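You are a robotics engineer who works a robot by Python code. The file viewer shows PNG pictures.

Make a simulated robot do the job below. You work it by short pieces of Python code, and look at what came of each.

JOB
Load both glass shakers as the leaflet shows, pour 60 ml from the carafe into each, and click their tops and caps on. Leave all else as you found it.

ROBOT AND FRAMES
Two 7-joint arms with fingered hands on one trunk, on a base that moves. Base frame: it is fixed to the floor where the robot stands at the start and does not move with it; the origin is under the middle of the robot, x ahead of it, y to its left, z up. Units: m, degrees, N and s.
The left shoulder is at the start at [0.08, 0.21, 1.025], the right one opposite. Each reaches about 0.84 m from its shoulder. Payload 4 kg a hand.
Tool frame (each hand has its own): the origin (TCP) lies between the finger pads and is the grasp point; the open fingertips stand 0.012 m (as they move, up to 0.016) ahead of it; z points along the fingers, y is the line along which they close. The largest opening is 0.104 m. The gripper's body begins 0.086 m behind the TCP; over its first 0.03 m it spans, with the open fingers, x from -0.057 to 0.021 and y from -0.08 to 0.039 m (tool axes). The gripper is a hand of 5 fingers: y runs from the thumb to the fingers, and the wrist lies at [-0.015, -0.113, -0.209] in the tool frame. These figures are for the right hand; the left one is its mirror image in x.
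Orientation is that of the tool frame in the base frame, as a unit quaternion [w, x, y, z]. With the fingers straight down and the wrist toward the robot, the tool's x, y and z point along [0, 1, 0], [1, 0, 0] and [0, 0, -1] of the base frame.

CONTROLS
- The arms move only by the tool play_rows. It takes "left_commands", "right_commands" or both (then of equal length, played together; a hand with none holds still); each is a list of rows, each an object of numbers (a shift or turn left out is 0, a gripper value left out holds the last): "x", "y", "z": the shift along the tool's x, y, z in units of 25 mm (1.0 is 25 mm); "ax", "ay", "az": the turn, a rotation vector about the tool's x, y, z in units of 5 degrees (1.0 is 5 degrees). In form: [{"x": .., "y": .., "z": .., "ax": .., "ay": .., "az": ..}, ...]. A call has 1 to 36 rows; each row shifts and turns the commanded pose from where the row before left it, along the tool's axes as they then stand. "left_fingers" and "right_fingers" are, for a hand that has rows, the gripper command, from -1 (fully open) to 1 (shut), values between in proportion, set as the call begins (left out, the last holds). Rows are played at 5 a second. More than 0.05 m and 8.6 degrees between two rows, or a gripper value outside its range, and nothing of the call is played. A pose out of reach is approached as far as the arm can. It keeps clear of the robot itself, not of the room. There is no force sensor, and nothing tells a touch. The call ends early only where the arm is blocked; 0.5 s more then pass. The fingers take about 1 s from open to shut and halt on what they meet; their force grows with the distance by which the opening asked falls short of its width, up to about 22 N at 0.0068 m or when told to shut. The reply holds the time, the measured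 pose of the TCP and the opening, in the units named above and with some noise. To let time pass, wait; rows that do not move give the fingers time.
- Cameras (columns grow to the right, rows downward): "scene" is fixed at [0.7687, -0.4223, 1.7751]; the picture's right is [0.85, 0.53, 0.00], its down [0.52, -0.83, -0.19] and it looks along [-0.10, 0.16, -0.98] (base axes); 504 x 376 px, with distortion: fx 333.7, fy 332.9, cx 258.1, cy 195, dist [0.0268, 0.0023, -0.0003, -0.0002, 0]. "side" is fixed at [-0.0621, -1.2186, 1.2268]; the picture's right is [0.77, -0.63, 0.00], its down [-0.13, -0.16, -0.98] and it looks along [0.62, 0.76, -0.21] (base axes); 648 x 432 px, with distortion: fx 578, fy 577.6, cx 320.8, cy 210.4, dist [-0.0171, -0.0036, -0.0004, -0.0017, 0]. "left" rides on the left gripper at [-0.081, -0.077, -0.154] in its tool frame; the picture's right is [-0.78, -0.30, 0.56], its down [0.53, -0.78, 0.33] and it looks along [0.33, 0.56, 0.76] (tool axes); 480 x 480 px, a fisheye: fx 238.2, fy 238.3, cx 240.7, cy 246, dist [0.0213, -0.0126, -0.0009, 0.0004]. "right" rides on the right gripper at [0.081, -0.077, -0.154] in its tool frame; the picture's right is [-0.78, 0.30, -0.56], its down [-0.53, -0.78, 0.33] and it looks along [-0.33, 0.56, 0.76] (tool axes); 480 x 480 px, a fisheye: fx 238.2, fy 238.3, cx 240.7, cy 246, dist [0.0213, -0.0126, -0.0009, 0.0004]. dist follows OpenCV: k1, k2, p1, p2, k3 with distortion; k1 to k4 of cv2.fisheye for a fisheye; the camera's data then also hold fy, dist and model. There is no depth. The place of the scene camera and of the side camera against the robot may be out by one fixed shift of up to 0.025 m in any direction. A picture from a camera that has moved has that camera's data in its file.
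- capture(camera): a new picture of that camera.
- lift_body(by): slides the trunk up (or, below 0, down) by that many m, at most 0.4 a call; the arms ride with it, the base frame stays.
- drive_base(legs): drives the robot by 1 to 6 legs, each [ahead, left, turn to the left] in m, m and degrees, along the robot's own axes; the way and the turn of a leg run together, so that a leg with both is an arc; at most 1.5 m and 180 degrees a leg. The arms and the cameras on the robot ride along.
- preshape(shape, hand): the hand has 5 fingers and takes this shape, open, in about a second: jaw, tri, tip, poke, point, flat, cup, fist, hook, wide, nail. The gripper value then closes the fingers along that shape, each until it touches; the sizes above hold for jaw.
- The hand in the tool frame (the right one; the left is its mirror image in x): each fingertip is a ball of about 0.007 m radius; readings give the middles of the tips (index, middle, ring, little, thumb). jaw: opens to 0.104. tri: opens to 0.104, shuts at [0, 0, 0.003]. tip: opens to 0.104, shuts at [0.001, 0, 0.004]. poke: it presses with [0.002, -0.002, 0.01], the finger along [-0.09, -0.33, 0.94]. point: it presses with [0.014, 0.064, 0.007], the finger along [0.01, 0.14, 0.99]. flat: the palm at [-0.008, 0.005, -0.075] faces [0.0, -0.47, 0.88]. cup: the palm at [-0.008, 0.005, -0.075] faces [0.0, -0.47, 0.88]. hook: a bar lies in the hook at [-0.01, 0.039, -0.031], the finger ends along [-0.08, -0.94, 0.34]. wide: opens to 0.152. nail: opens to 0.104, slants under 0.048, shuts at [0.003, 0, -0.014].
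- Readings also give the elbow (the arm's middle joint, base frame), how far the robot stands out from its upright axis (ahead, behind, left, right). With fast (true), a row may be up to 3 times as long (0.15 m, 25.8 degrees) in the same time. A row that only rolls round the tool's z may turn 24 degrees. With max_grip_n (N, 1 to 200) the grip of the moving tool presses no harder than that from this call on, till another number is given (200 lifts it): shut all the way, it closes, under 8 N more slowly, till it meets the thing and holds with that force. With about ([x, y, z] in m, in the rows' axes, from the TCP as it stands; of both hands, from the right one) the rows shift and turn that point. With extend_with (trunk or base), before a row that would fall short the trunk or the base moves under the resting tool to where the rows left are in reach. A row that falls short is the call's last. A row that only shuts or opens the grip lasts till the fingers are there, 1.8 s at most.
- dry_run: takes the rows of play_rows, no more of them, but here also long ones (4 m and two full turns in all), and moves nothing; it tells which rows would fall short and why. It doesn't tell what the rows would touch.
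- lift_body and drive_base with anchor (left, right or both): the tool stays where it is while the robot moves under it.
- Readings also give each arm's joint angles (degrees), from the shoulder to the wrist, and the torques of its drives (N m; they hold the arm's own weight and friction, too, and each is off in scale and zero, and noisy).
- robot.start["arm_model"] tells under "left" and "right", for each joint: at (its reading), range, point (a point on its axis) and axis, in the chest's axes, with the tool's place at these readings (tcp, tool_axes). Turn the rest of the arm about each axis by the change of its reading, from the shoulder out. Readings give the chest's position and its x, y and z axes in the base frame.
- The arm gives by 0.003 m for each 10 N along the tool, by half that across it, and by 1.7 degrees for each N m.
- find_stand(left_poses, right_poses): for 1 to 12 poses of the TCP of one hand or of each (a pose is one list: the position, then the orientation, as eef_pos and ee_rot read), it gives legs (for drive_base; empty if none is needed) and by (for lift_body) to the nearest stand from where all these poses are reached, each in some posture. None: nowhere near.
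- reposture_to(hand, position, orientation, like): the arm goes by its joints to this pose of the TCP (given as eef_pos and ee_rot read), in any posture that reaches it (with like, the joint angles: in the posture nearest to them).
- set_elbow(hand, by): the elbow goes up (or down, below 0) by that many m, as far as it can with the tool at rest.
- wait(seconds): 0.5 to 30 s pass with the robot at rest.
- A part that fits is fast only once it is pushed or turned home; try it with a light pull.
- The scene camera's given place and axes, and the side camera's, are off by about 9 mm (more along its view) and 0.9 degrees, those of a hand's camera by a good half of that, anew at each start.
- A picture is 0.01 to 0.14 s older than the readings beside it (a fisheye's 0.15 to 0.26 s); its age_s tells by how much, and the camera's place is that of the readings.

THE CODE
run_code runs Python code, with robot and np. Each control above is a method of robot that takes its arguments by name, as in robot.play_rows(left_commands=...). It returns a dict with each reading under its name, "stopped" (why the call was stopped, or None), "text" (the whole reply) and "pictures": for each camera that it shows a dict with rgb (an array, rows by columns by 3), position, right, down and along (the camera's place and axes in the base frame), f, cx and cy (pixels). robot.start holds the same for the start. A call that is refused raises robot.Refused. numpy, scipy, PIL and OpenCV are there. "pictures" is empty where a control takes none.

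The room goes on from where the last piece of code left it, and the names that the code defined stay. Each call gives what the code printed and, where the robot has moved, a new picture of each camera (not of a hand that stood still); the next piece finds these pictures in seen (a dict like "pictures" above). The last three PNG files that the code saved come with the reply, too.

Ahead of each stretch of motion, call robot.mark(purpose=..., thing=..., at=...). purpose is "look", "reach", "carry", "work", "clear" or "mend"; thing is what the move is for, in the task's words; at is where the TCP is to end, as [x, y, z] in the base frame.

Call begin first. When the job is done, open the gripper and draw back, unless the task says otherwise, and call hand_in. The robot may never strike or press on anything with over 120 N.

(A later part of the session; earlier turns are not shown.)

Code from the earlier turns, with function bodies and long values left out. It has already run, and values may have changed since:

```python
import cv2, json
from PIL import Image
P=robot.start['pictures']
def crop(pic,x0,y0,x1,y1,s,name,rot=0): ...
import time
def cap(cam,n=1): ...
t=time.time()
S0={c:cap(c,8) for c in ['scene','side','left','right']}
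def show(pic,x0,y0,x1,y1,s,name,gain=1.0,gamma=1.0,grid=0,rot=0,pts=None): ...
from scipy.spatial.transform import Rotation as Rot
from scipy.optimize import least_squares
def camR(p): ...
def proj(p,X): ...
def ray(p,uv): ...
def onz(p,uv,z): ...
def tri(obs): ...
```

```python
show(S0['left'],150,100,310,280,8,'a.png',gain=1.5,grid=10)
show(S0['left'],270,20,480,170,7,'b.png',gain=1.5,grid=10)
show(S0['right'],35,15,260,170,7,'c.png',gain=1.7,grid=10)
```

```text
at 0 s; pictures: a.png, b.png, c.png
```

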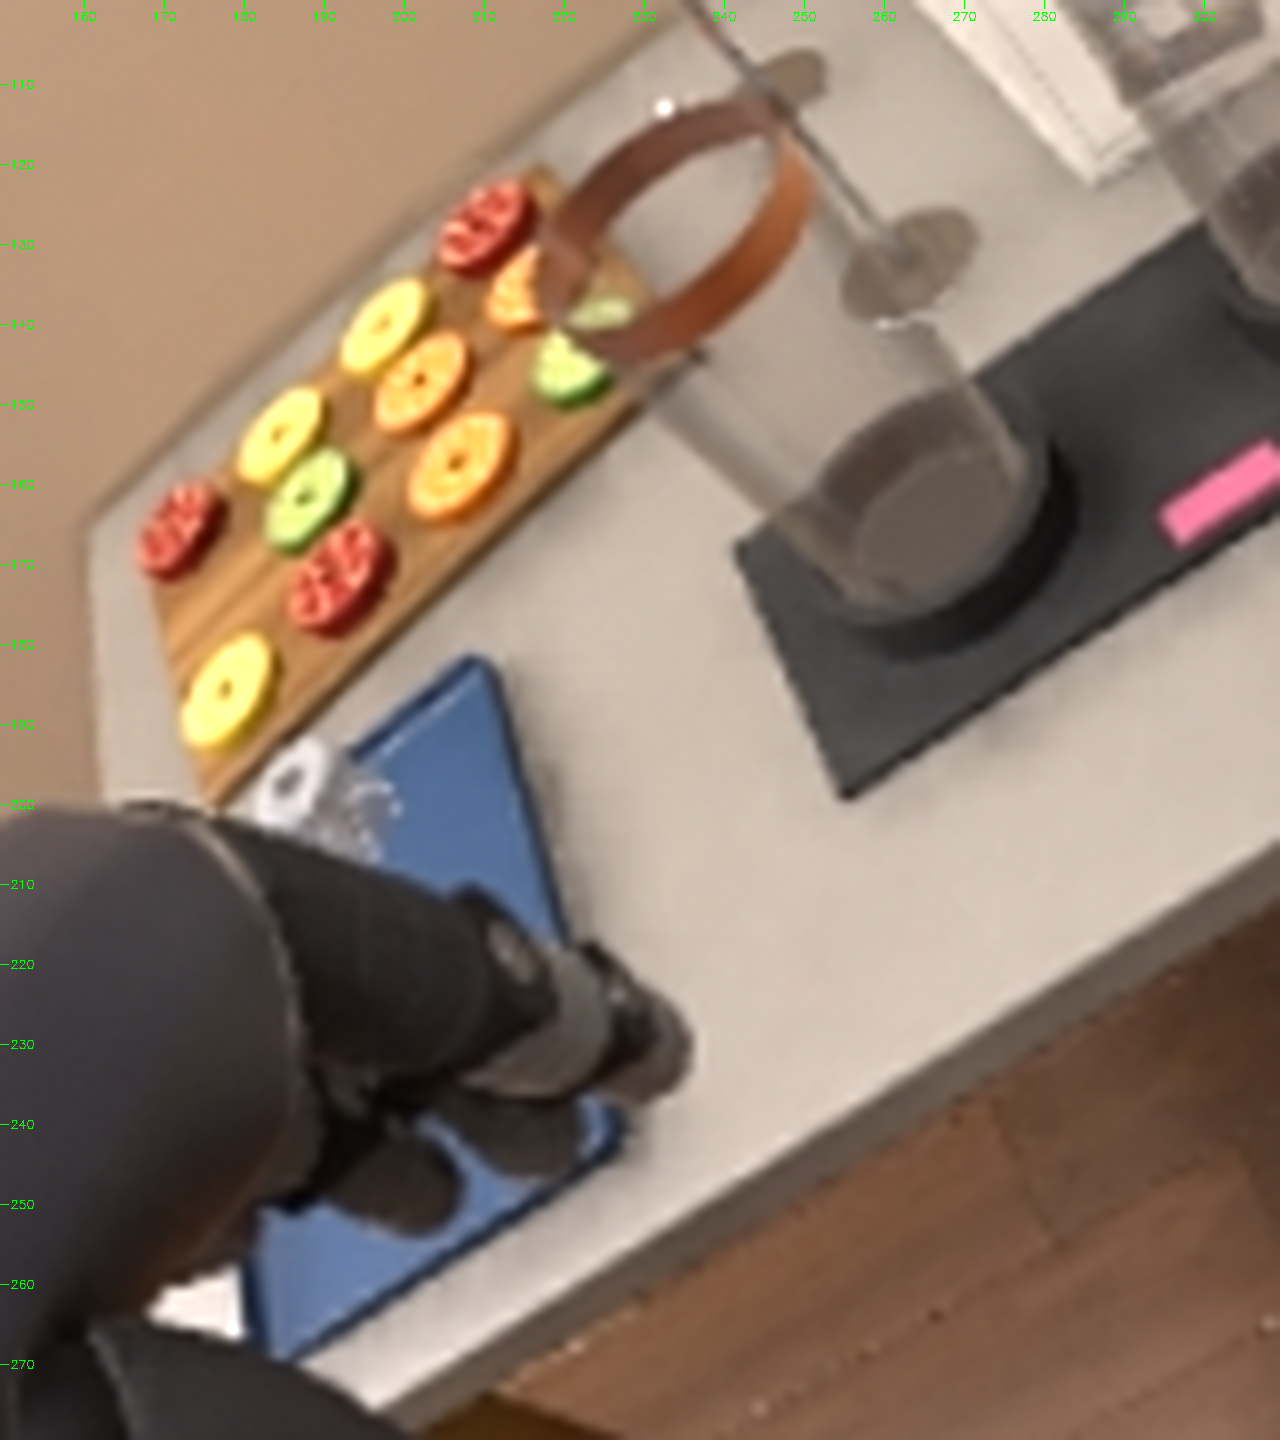

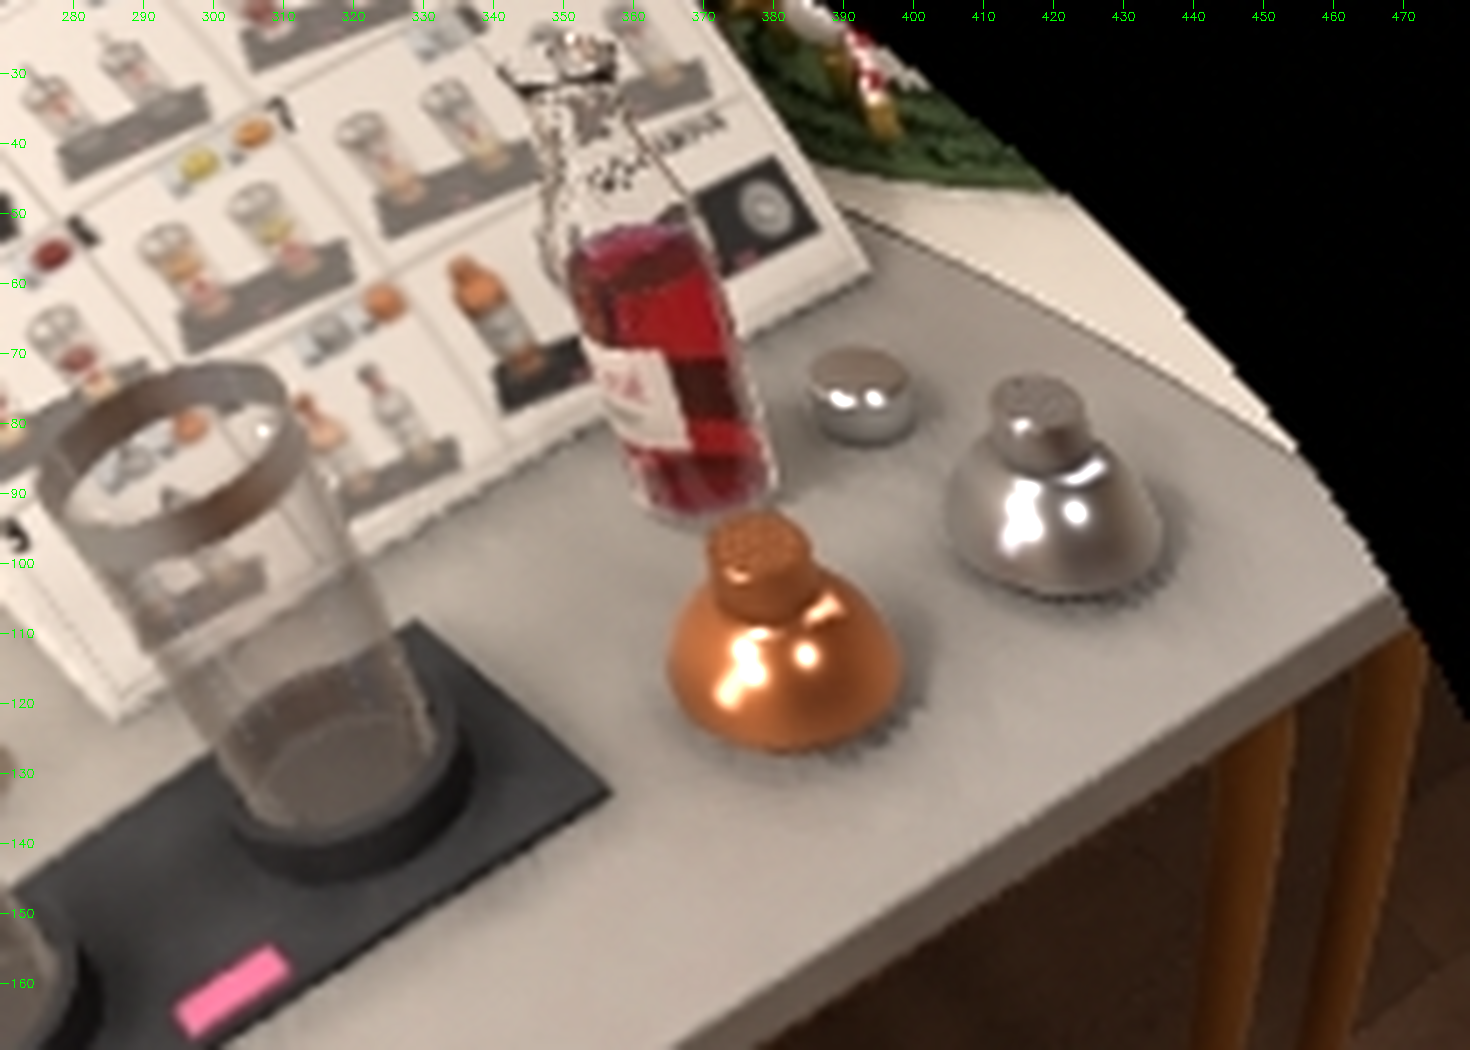

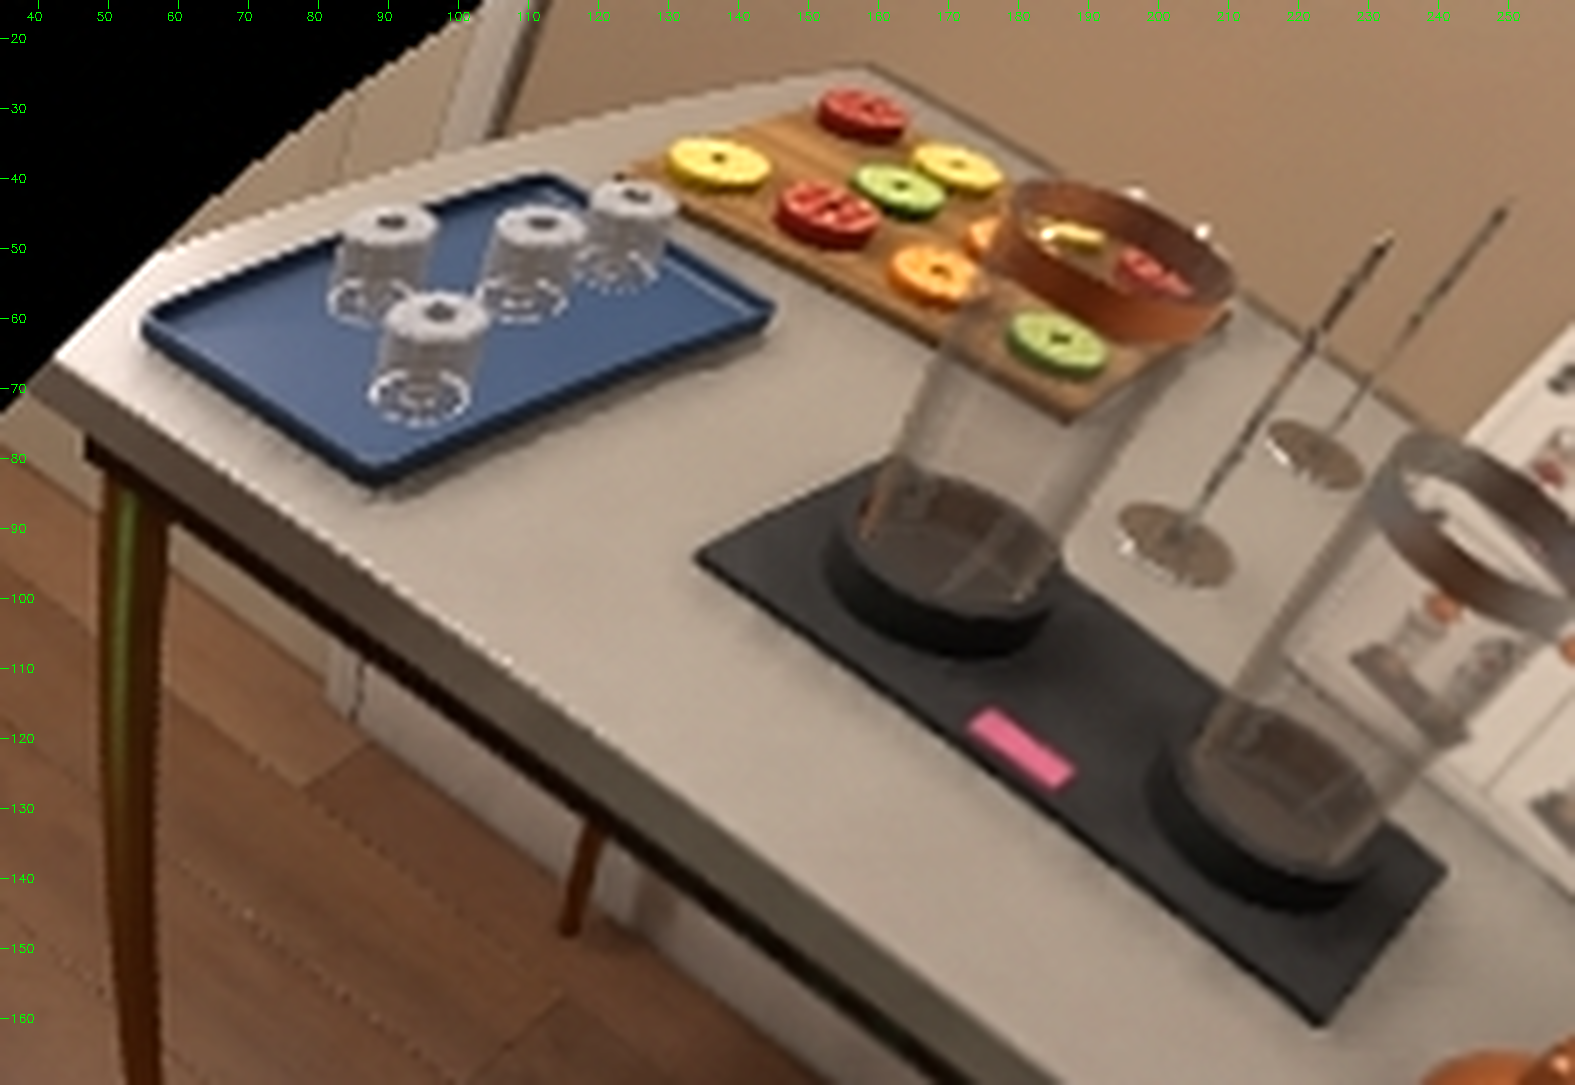

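```python
show(S0['side'],335,180,535,390,6,'a.png',gain=1.5,grid=10)
show(S0['right'],220,30,390,230,7,'b.png',gain=1.7,grid=10)
show(S0['scene'],330,220,450,376,8,'c.png',gain=1.7,grid=10)
```

```text
at 0 s; pictures: a.png, b.png, c.png
```

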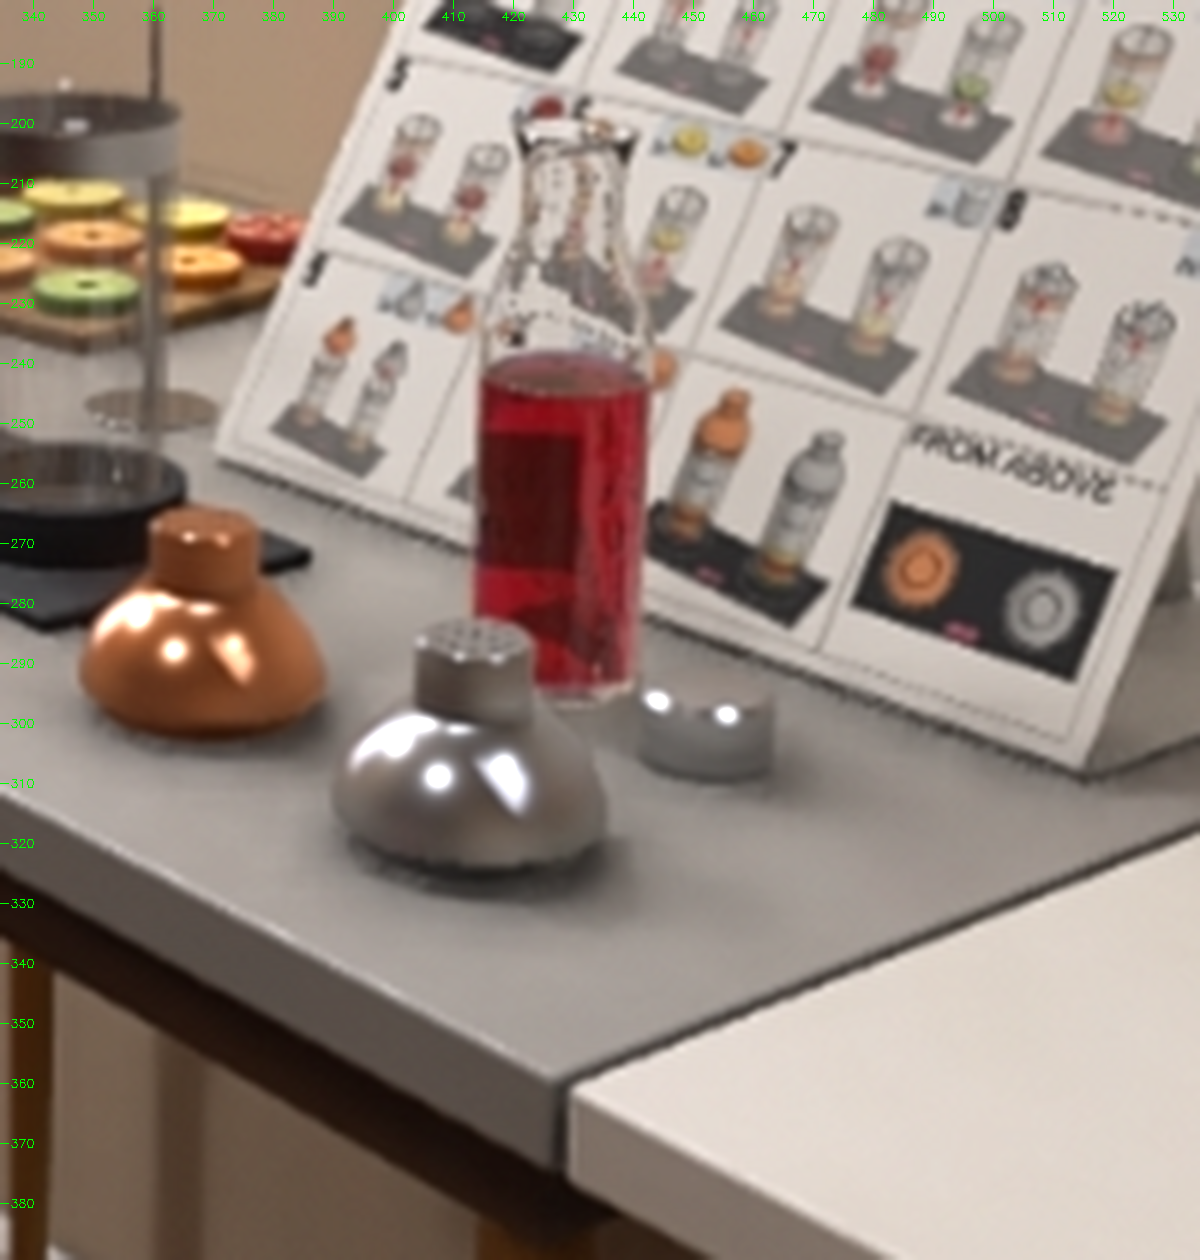

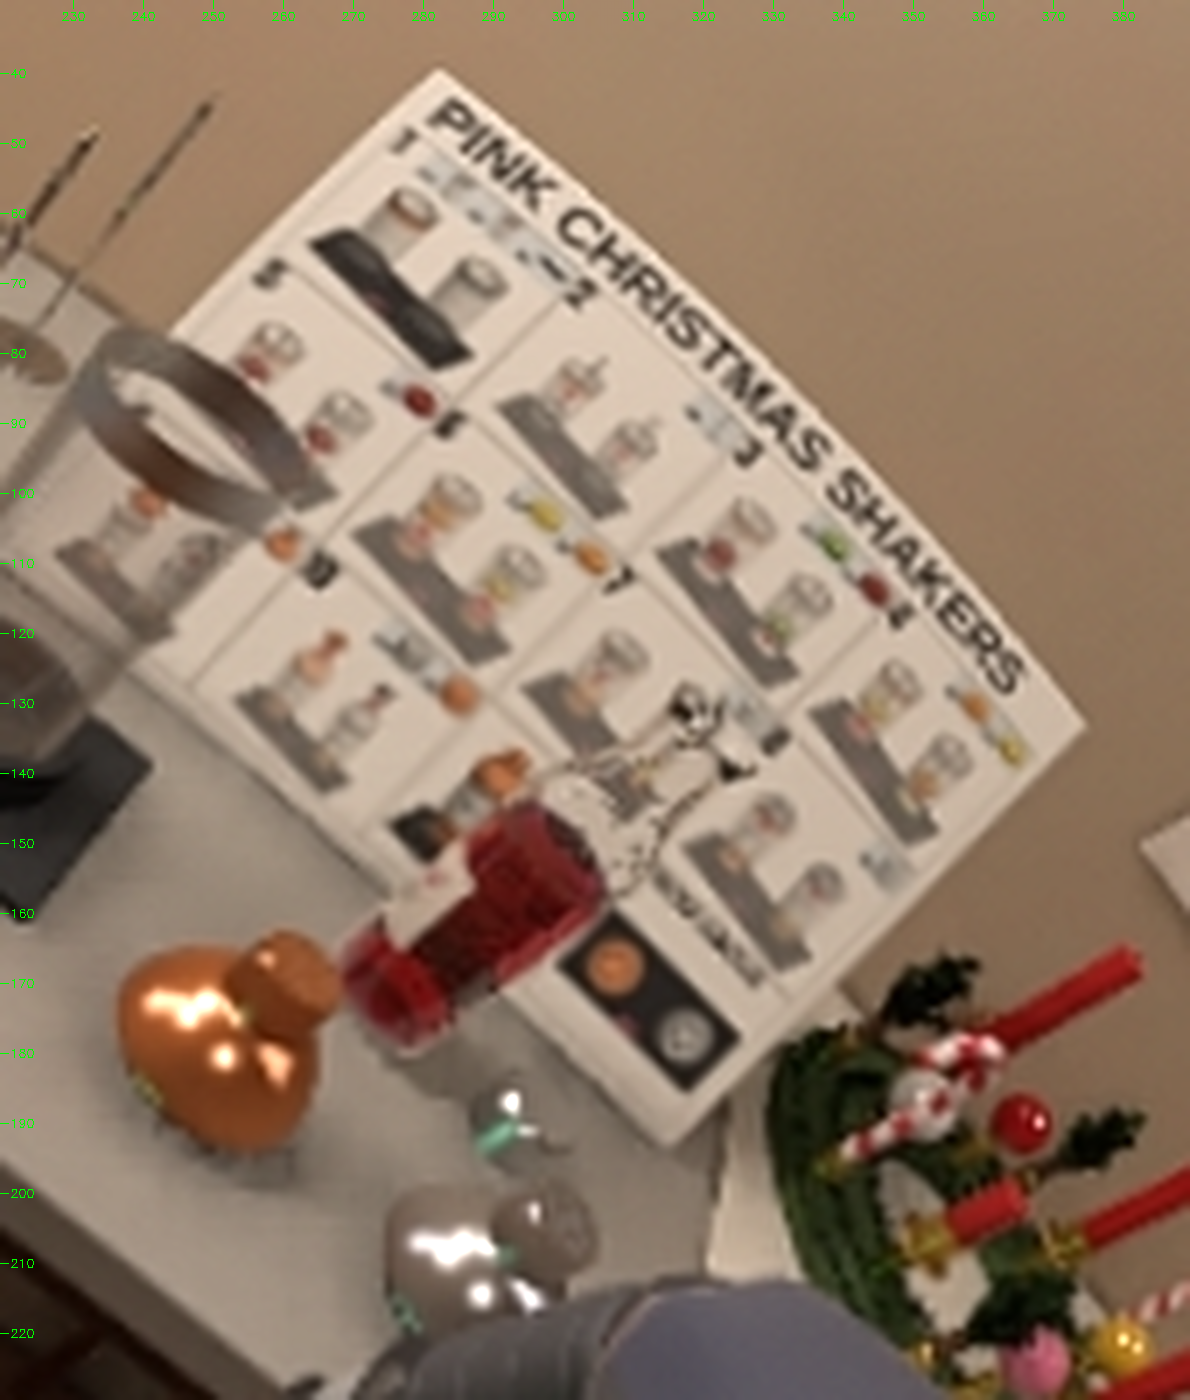

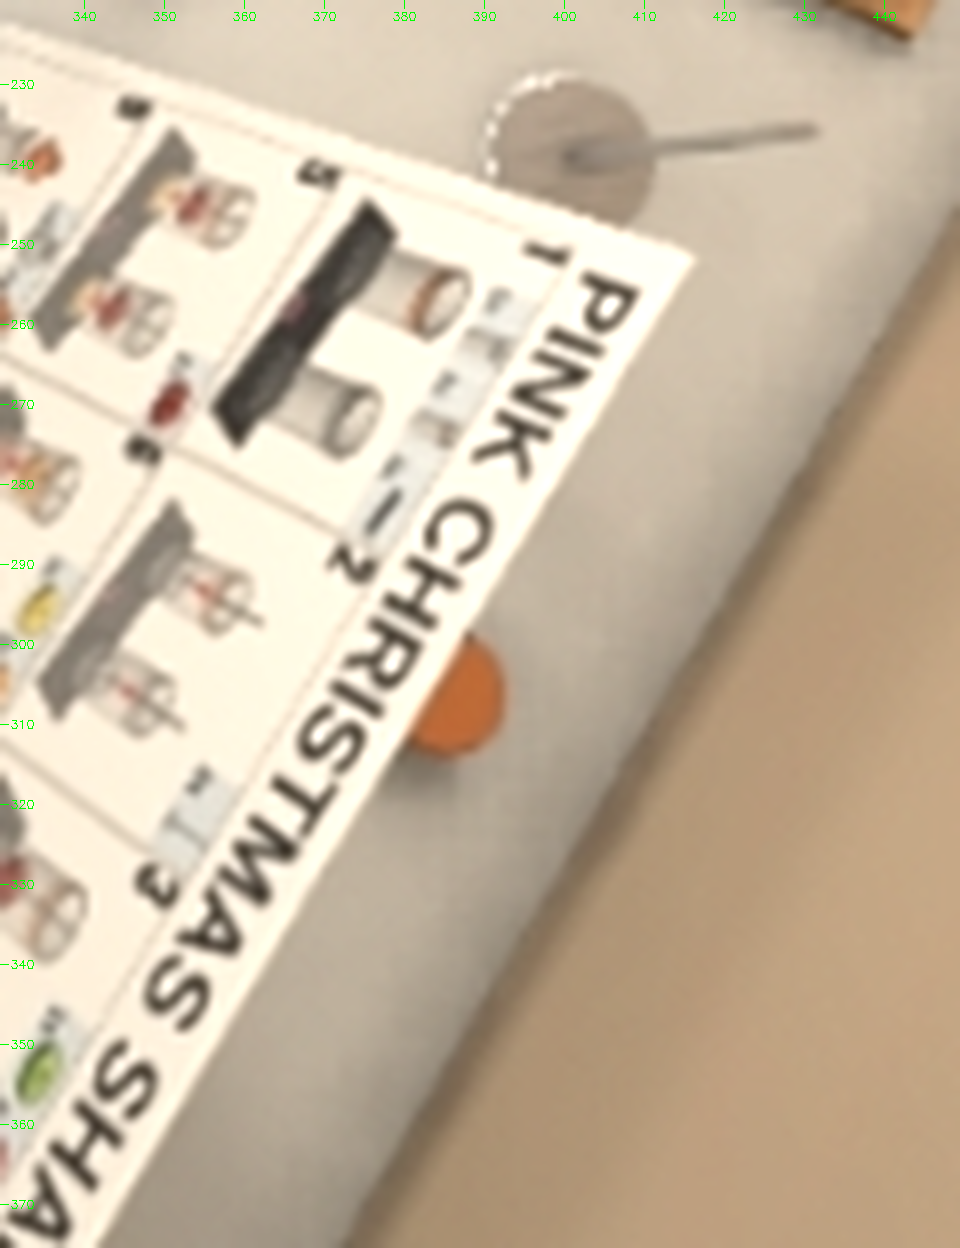

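```python
def cv(x0,y0,s,d): return {k:(x0+v[0]/s-0.5,y0+v[1]/s-0.5) for k,v in d.items()}
O0={}
O0['scene']={**cv(300,35,6,dict(tc=(266,68),Y1=(737,544),R1=(684,660),O1=(623,783),G1=(565,905),G2=(813,724),O2=(763,855),O3=(699,970),R2=(1007,664),Y2=(937,783),Y3=(891,911),R3=(843,1028),I1=(227,375),I2=(366,298),I3=(416,411),I4=(515,472),Ab=(305,1041),At=(420,983),Bb=(608,1226),Bt=(793,1209),Lbl=(183,1127),Ltl=(703,1300),Mfl=(288,779),Mnl=(79,642))),
 **cv(150,130,6,dict(Mnr=(642,546),Mfr=(860,697),pink=(832,314),Ct=(542,685),St=(360,918),Scap=(556,1048),Lbr=(589,1308),Car=(677,955)))}
O0['side']={**cv(175,170,7,dict(tc=(50,432),I1=(439,387),I2=(435,340),I3=(592,340),I4=(711,319),Y1=(877,316),R1=(985,331),O1=(1100,372),G1=(1222,402),G2=(1103,316),O2=(1229,345),O3=(1342,373),Y2=(1207,293),R3=(1437,333),Mnl=(663,568),Mnr=(1173,797),Mfr=(1484,712),pink=(923,651),At=(1302,73),Ab=(1298,546),Ct=(1358,679),Lbl=(1370,601))),
 **cv(335,180,6,dict(St=(473,636),Lbr=(1085,768),Car=(576,130))),**cv(370,135,6,dict(Ltl=(281,66),Ltr=(1216,181)))}
O0['left']={**cv(150,100,8,dict(Y1=(226,690),R1=(339,576),O1=(458,461),G2=(306,497),O2=(420,380),Y2=(279,434),Y3=(384,324),R2=(179,529),R3=(484,225),I4=(290,784),Mnl=(846,799),Mfl=(733,545),Ab=(908,262),Lbl=(1095,184))),
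 **cv(270,20,7,dict(Mnr=(612,792),Mfr=(415,619),pink=(232,992),Ct=(757,545),St=(1037,400),Lbr=(872,268),Scap=(857,371))),**cv(200,0,5,dict(Ltl=(100,217),At=(75,384)))}
O0['right']={**cv(35,15,7,dict(tc=(55,355),I1=(439,313),I2=(391,221),I3=(542,223),I4=(635,195),Y1=(718,159),R1=(828,208),O1=(937,270),G1=(1059,339),G2=(900,186),R2=(863,108),Y2=(958,164),Mnl=(694,554),Mnr=(1320,1024),Mfr=(1448,869),pink=(1021,749),Ab=(1177,543),At=(1388,240),Bb=(1314,453),Bt=(1505,206))),
 **cv(220,30,7,dict(Ltl=(439,68),Ltr=(1088,727),Lbr=(668,1146),Ct=(298,975),St=(566,1226)))}
names=sorted({k for c in O0 for k in O0[c]})
X0={n:tri([(S0[c],O0[c][n]) for c in O0 if n in O0[c]])[0] for n in names}
def adj(p,d):
    q=dict(p);R=camR(p)@Rot.from_rotvec(d[3:6]).as_matrix()
    q['position']=np.array(p['position'])+camR(p)@d[:3];q['right'],q['down'],q['along']=R.T
    return q
cams=['scene','side','left','right']
def res(x):
    r=[];pts=x[24:].reshape(-1,3)
    for i,c in enumerate(cams):
        d=x[6*i:6*i+6];q=adj(S0[c],d)
        ks=list(O0[c]);r.append(((proj(q,pts[[names.index(k) for k in ks]])-np.array([O0[c][k] for k in ks]))/0.3).ravel())
        sp,sr=(0.015,np.radians(0.6)) if i<2 else (0.003,np.radians(0.35))
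        r.append(d[:3]/sp);r.append(d[3:]/sr)
    # levelness
    z=lambda k:pts[names.index(k),2]
    for g in (['Mnl','Mnr','Mfl','Mfr'],['Y1','Y2','Y3','O1','O2','O3','G1','G2'],['I1','I2','I3','I4'],['Ct','St'],['Lbl','Lbr','tc'],['Ltl','Ltr'],['At','Bt'],['Ab','Bb']):
        zz=np.array([z(k) for k in g]);r.append((zz-zz.mean())/0.0007)
    for a,b in (('At','Ab'),('Bt','Bb')): r.append((pts[names.index(a),:2]-pts[names.index(b),:2])/0.0007)
    return np.concatenate(r)
sol=least_squares(res,np.r_[np.zeros(24),np.array([X0[n] for n in names]).ravel()],loss='soft_l1')
D={c:sol.x[6*i:6*i+6] for i,c in enumerate(cams)}
for c in cams: print(c,D[c][:3],np.degrees(D[c][3:]))
L=dict(zip(names,sol.x[24:].reshape(-1,3)))
C0={c:adj(S0[c],D[c]) for c in cams}
for n in names: print(n,L[n],[np.round(proj(C0[c],L[n])[0]-O0[c][n],1).tolist() for c in cams if n in O0[c]])
```

```text
scene [ 0.0231  0.0037 -0.0141] [-0.627  -0.0421  0.2943]
side [0.0139 0.0028 0.013 ] [-0.5306 -0.1061  0.1726]
left [ 0.0046 -0.0008  0.0008] [-0.3898 -0.2528  0.5968]
right [-0.0012 -0.0005 -0.005 ] [-0.0489 -0.3157  0.0861]
Ab [ 0.9523 -0.1534  0.7949] [[0.1, 0.2], [-0.2, -0.2], [0.5, 0.1], [-0.1, 0.1]]
At [ 0.952  -0.1536  0.9728] [[0.4, -0.0], [0.0, 0.3], [13.4, 14.1], [0.2, -0.4]]
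Bb [ 1.1217 -0.1553  0.7946] [[-0.0, 0.1], [0.2, 0.0]]
Bt [ 1.1219 -0.1556  0.9712] [[-0.0, -0.3], [0.4, -0.5]]
Car [ 0.8405 -0.4777  0.9849] [[0.0, 0.3], [-0.2, 0.0]]
Ct [ 0.731  -0.4165  0.8547] [[0.0, -0.5], [0.0, 0.3], [0.1, -0.1], [0.4, -0.4]]
G1 [ 1.024  -0.0313  0.8142] [[-0.0, 0.0], [-0.0, -0.0], [0.0, -0.1]]
G2 [1.0848 0.1154 0.8145] [[0.0, 0.1], [0.0, 0.1], [0.1, 0.0], [-0.1, -0.1]]
I1 [0.7443 0.1128 0.8377] [[-0.0, -0.0], [0.1, 0.0], [-0.1, 0.0]]
I2 [0.7844 0.1859 0.8376] [[0.2, 0.2], [-0.5, -0.2], [0.1, 0.2]]
I3 [0.8354 0.1454 0.8374] [[0.1, 0.2], [-0.2, -0.2], [-0.0, 0.1]]
I4 [0.8928 0.1427 0.8375] [[-0.0, 0.1], [-0.1, -0.0], [-0.2, -0.1], [-0.0, 0.1]]
Lbl [ 0.9221 -0.2237  0.7952] [[0.0, 0.3], [-0.1, 0.1], [-0.1, 0.1]]
Lbr [ 0.9008 -0.6476  0.7952] [[0.2, 0.2], [-0.1, -0.1], [0.0, 0.1], [-0.2, 0.7]]
Ltl [ 1.0737 -0.2308  1.0596] [[-0.3, 0.2], [0.3, -0.2], [-0.2, 0.3], [-0.5, -0.0]]
Ltr [ 1.0515 -0.6572  1.059 ] [[0.0, -0.1], [-0.0, 0.1]]
Mfl [ 0.8789 -0.0403  0.7973] [[0.2, 0.1], [0.2, 0.4]]
Mfr [ 0.8628 -0.3403  0.797 ] [[-0.0, -0.1], [0.4, -0.0], [0.1, 0.0], [-0.3, 0.0]]
Mnl [ 0.7496 -0.0328  0.7966] [[-0.3, -0.2], [0.2, 0.1], [-0.2, -0.2], [-0.1, 0.1]]
Mnr [ 0.7328 -0.3335  0.796 ] [[-0.0, -0.2], [-0.1, -0.0], [-0.2, -0.3], [0.2, 0.1]]
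O1 [1.019  0.0399 0.8143] [[0.1, -0.2], [-0.0, -0.1], [0.1, 0.1], [0.6, 0.3]]
O2 [1.0944 0.0426 0.8141] [[-0.0, -0.0], [0.0, -0.2], [0.0, 0.0]]
O3 [ 1.095  -0.0263  0.8143] [[0.0, 0.2], [-0.2, -0.0]]
R1 [1.014  0.1107 0.8169] [[-0.1, -0.1], [-0.0, 0.9], [-0.6, -0.2], [0.2, 0.0]]
R2 [1.1512 0.1925 0.8159] [[-0.0, 0.1], [-0.4, 0.0], [0.0, 0.2]]
R3 [ 1.1642 -0.0158  0.8182] [[-0.1, -0.3], [0.5, 0.2], [-0.5, -0.2]]
Scap [ 0.8244 -0.5559  0.8147] [[-0.1, 0.0], [-0.2, 0.0]]
St [ 0.7178 -0.5489  0.855 ] [[-0.0, -0.1], [0.1, 0.1], [0.3, 0.0], [-0.1, -0.4]]
Y1 [1.009  0.1811 0.8144] [[0.1, -0.1], [0.0, 0.0], [0.1, 0.0], [0.1, 0.1]]
Y2 [1.1502 0.1203 0.8144] [[0.1, -0.0], [-0.1, 0.2], [0.2, -0.2], [-0.0, -0.0]]
Y3 [1.16   0.0496 0.8143] [[-0.0, 0.0], [-0.0, 0.0]]
pink [ 0.7526 -0.1836  0.8017] [[0.1, -0.2], [0.1, -0.0], [0.1, -0.3], [-0.3, 0.1]]
tc [0.6708 0.3019 0.7943] [[-0.3, 0.1], [0.6, -0.2], [-7.0, -4.6]]
at 0 s; pictures: none, as the robot has not moved
```

```python
def circ(c,r,n=48):
    a=np.linspace(0,2*np.pi,n,endpoint=False);return np.array(c)+np.stack([r*np.cos(a),r*np.sin(a),0*a],1)
def vert(p,uv,xy):
    # (offset from axis, z) of ray at closest horizontal approach to vertical axis xy
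    r=ray(p,uv)[0];o=np.array(p['position']);t=((np.array(xy[:2])-o[:2])@r[:2])/(r[:2]@r[:2]);X=o+t*r
    n=np.array([r[1],-r[0]])/np.hypot(*r[:2]);return round(float((X[:2]-xy[:2])@n),4),round(float(X[2]),4)
a=cv(175,170,7,dict(cl=(798,125),cr=(1032,125),sl=(1074,205),sr=(1333,205),c=(915,125),s=(1203,204),cb=(918,515),sb=(1198,625)))
b=cv(150,130,6,dict(c=(1070,158),s=(860,460)))
cu=tri([(C0['side'],a['c']),(C0['scene'],b['c'])]);si=tri([(C0['side'],a['s']),(C0['scene'],b['s'])]);print(cu,si)
for k in ('cl','cr','cb'):print(k,vert(C0['side'],a[k],cu[0]))
for k in ('sl','sr','sb'):print(k,vert(C0['side'],a[k],si[0]))
a=cv(335,180,6,dict(mouthL=(514,126),mouthR=(638,136),neckL=(524,190),neckR=(626,195),shL=(483,330),shR=(653,335),liqL=(482,372),liqR=(648,380),botL=(472,665),botR=(638,680)))
for k in a:print(k,vert(C0['side'],a[k],L['Car']))
a=cv(335,180,6,dict(nL=(415,640),nR=(532,642),n2L=(415,700),n2R=(532,708),wL=(332,800),wR=(608,815)))
for k in a:print(k,vert(C0['side'],a[k],L['St']))
a=cv(335,180,6,dict(cL=(636,700),cR=(775,706),bL=(636,750),bR=(775,758)))
for k in a:print(k,vert(C0['side'],a[k],L['Scap']))
print('cucap',onz(C0['scene'],cv(330,220,8,dict(c=(443,693)))['c'],0.817))
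pts=np.vstack([circ(cu[0],0.044),circ(si[0],0.044)]+[circ(L[k],0.026,24) for k in 'Y1 Y2 Y3 O1 O2 O3 G1 G2 R1 R2 R3'.split()]+[circ(L[k],0.019,20) for k in 'I1 I2 I3 I4'.split()]+[circ(L['Ab'],0.028),circ(L['Bb'],0.028)])
show(C0['scene'],270,60,490,260,7,'a.png',gain=1.3,pts=proj(C0['scene'],pts))
show(C0['side'],220,170,395,290,8,'b.png',gain=1.3,pts=proj(C0['side'],pts))
```

```text
(array([ 0.8091, -0.1097,  0.9649]), [array([0.4, 0.1]), array([-0.1, -0.4])]) (array([ 0.8011, -0.2692,  0.9627]), [array([-0., -0.]), array([0., 0.])])
cl (-0.0421, 0.9657)
cr (0.04, 0.965)
cb (-0.0013, 0.8229)
sl (-0.0412, 0.9624)
sr (0.0416, 0.9629)
sb (-0.0006, 0.8218)
mouthL (-0.02, 0.9856)
mouthR (0.0209, 0.9837)
neckL (-0.016, 0.9637)
neckR (0.0178, 0.9634)
shL (-0.028, 0.9146)
shR (0.0287, 0.9155)
liqL (-0.0278, 0.8998)
liqR (0.0277, 0.8997)
botL (-0.0278, 0.7941)
botR (0.029, 0.7924)
nL (-0.0177, 0.8529)
nR (0.0175, 0.8543)
n2L (-0.0172, 0.8335)
n2R (0.0183, 0.833)
wL (-0.0417, 0.7996)
wR (0.0425, 0.8002)
cL (-0.0225, 0.8083)
cR (0.0217, 0.81)
bL (-0.0218, 0.7909)
bR (0.0226, 0.7921)
cucap [ 1.1626 -0.3494  0.817 ]
at 0 s; pictures: a.png, b.png
```

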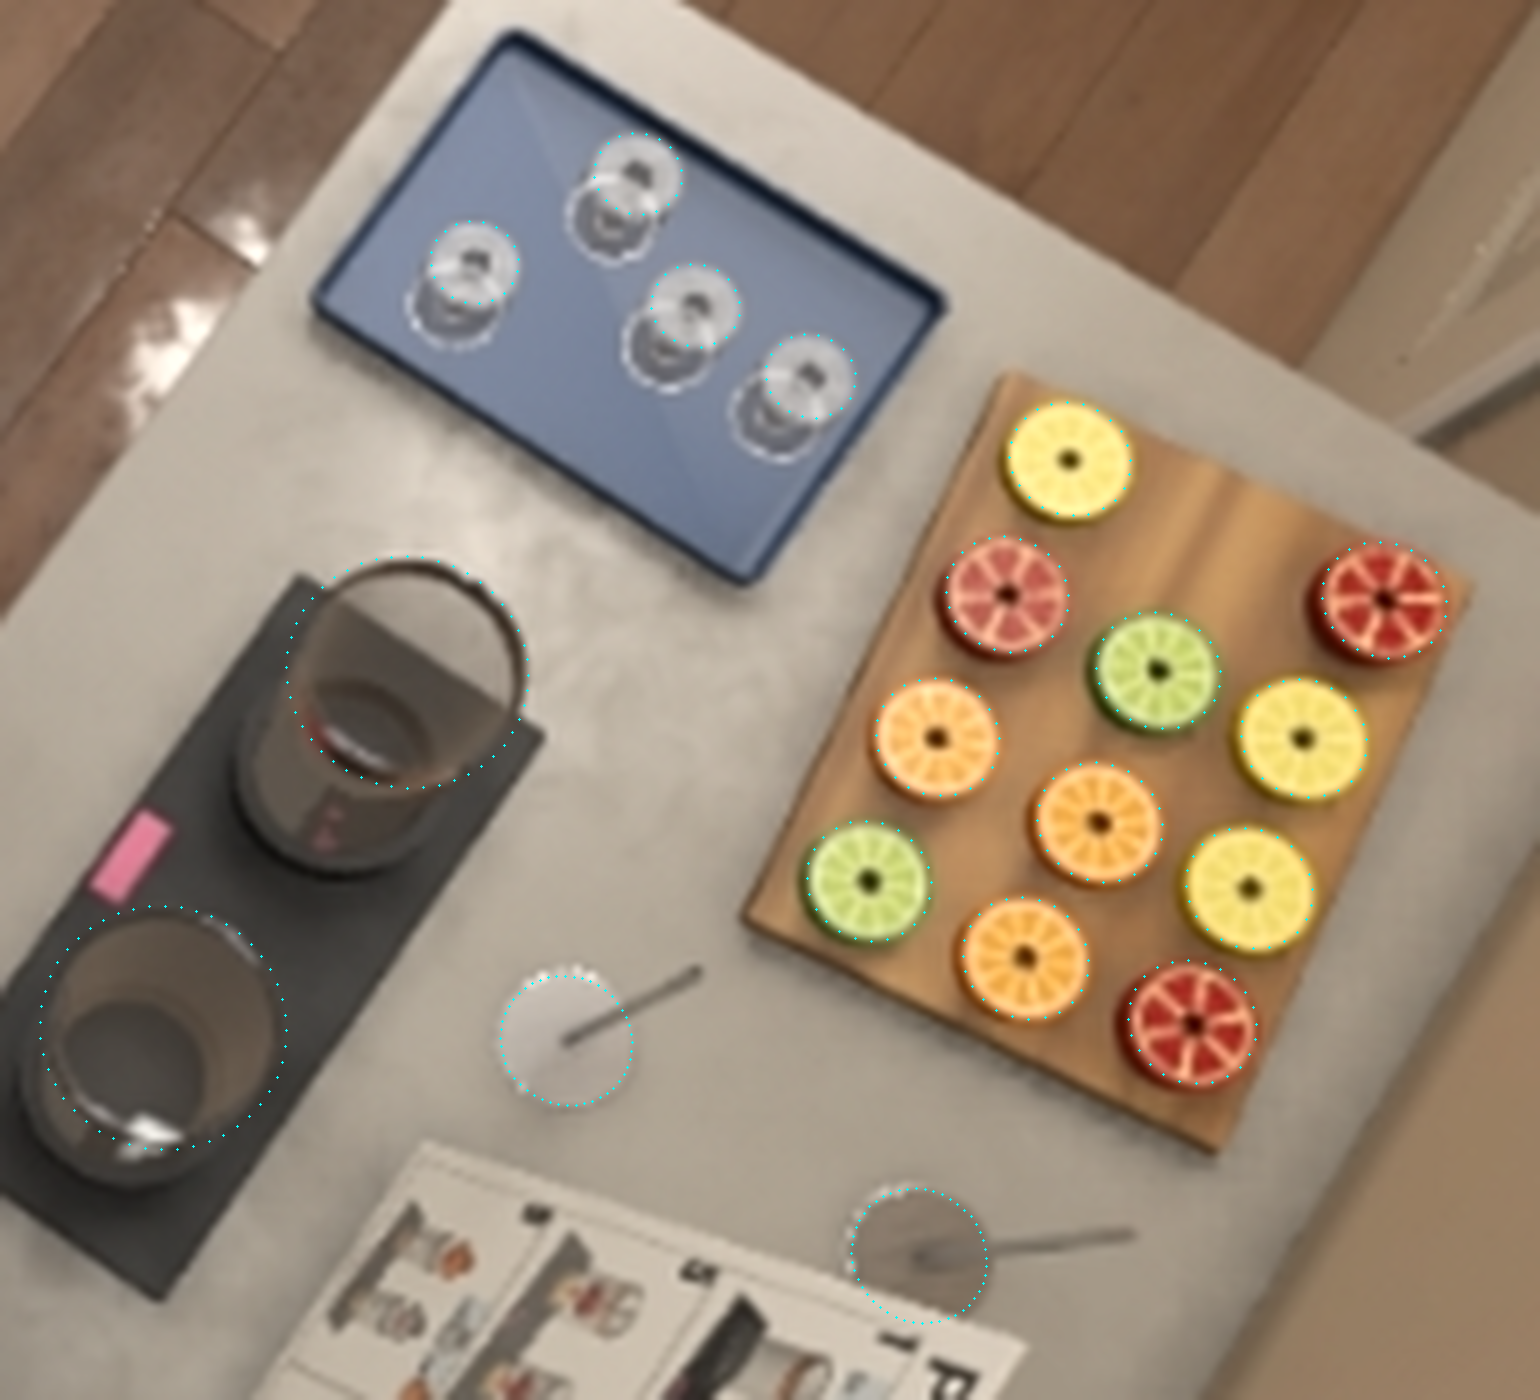

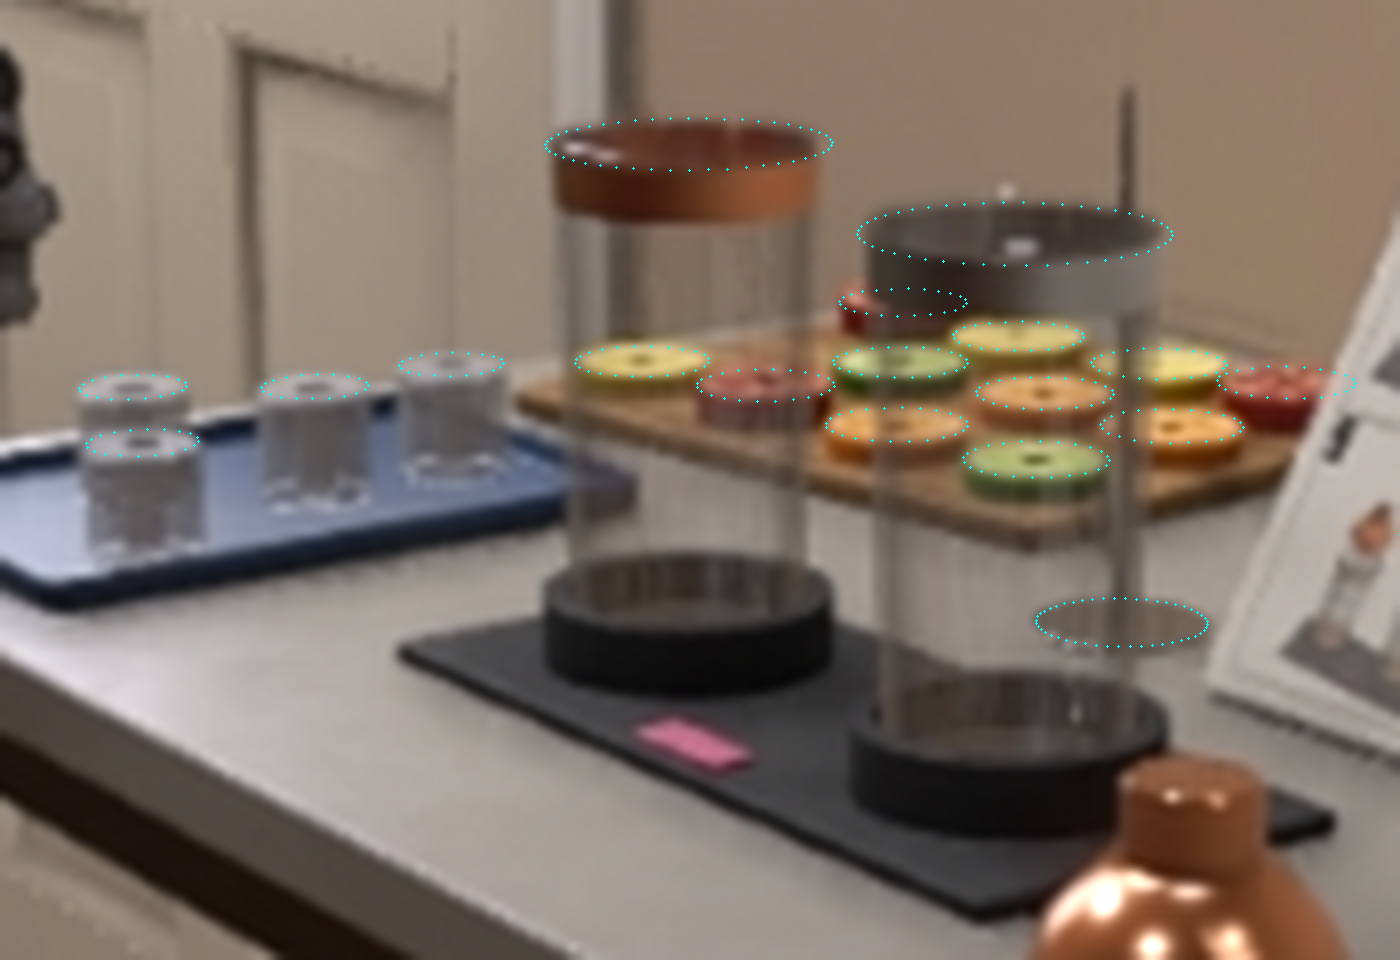

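```python
show(S0['scene'],0,0,260,190,5,'a.png',gain=1.9,grid=10)
show(S0['side'],0,0,648,432,2,'b.png',gain=1.7,grid=20)
im=np.hstack([S0['left']['rgb'],S0['right']['rgb']]);show(im,0,0,960,480,1.7,'c.png',gain=2.0,grid=40)
ZT=0.794
print('far edge',onz(C0['scene'],[(449,245),(376,370),(500,168)],ZT))
print('near edge',onz(C0['scene'],[(344,46.5),(160,300),(283,131)],ZT))
print('leaflet foot',onz(C0['side'],[(570,288),(534,278)],ZT+0.003))
print('tray',onz(C0['scene'],[(343,63.5),(314,102),(376,143),(404.5,103)],ZT+0.012))
print('board',onz(C0['scene'],[(413.5,112),(375.5,191),(443,224),(480,143)],ZT+0.011))
print('leg L',tri([(C0['left'],(291,303)),(C0['right'],(59,200))]))
AM=robot.start['arm_model']
def fk(h,q,cp,cR,full=False):
    m=AM[h];T=np.eye(4);pts=[];axs=[]
    for i in range(7):
        a=np.array(m['axis'][i]);a=a/np.linalg.norm(a);p=np.array(m['point'][i])
        pts.append(T[:3,:3]@p+T[:3,3]);axs.append(T[:3,:3]@a)
        R=Rot.from_rotvec(a*np.radians(q[i]-m['at'][i])).as_matrix();E=np.eye(4);E[:3,:3]=R;E[:3,3]=p-R@p;T=T@E
    P=T[:3,:3]@np.array(m['tcp'])+T[:3,3];R=T[:3,:3]@np.array(m['tool_axes']).T
    if full: return cp+cR@P,cR@R,np.array(pts)@cR.T+cp,np.array(axs)@cR.T
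    return cp+cR@P,cR@R
st=robot.start
print(fk('left',st['left_joint angles'],np.array(st['chest position']),np.array(st['chest axes']).T,True))
```

```text
far edge [[ 1.2479 -0.097   0.794 ]
 [ 1.2286 -0.509   0.794 ]
 [ 1.2732  0.1917  0.794 ]]
near edge [[ 0.6732  0.3011  0.794 ]
 [ 0.62   -0.6724  0.794 ]
 [ 0.6545 -0.0512  0.794 ]]
leaflet foot [[ 1.0783 -0.6638  0.797 ]
 [ 1.0775 -0.5809  0.797 ]]
tray [[0.7014 0.2391 0.806 ]
 [0.6891 0.0775 0.806 ]
 [0.918  0.0611 0.806 ]
 [0.9305 0.2221 0.806 ]]
board [[ 0.9682  0.2107  0.805 ]
 [ 0.9886 -0.0713  0.805 ]
 [ 1.2014 -0.0548  0.805 ]
 [ 1.1843  0.2255  0.805 ]]
leg L (array([ 0.7386,  0.2758, -0.0732]), [array([-0. ,  0.7]), array([ 0.6, -0.3])])
(array([ 0.4231, -0.0551,  1.0747]), array([[-0.0007,  1.    ,  0.0012],
       [ 1.    ,  0.0007, -0.0021],
       [-0.0021,  0.0012, -1.    ]]), array([[ 0.0806,  0.2099,  1.0948],
       [ 0.0806,  0.2098,  1.0248],
       [ 0.1118,  0.1254,  1.0276],
       [ 0.1763, -0.0751,  1.0165],
       [ 0.215 , -0.0508,  1.1032],
       [ 0.3094, -0.0398,  1.2838],
       [ 0.3515, -0.0398,  1.2279]]), array([[ 0.    , -0.    ,  1.    ],
       [-0.9379, -0.347 , -0.    ],
       [-0.3468,  0.9374, -0.0314],
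       [-0.8392, -0.2951,  0.4568],
       [-0.4626, -0.0542, -0.8849],
       [ 0.0466, -0.9982,  0.0368],
       [-0.6027,  0.0012,  0.798 ]]))
at 0 s; pictures: a.png, b.png, c.png
```

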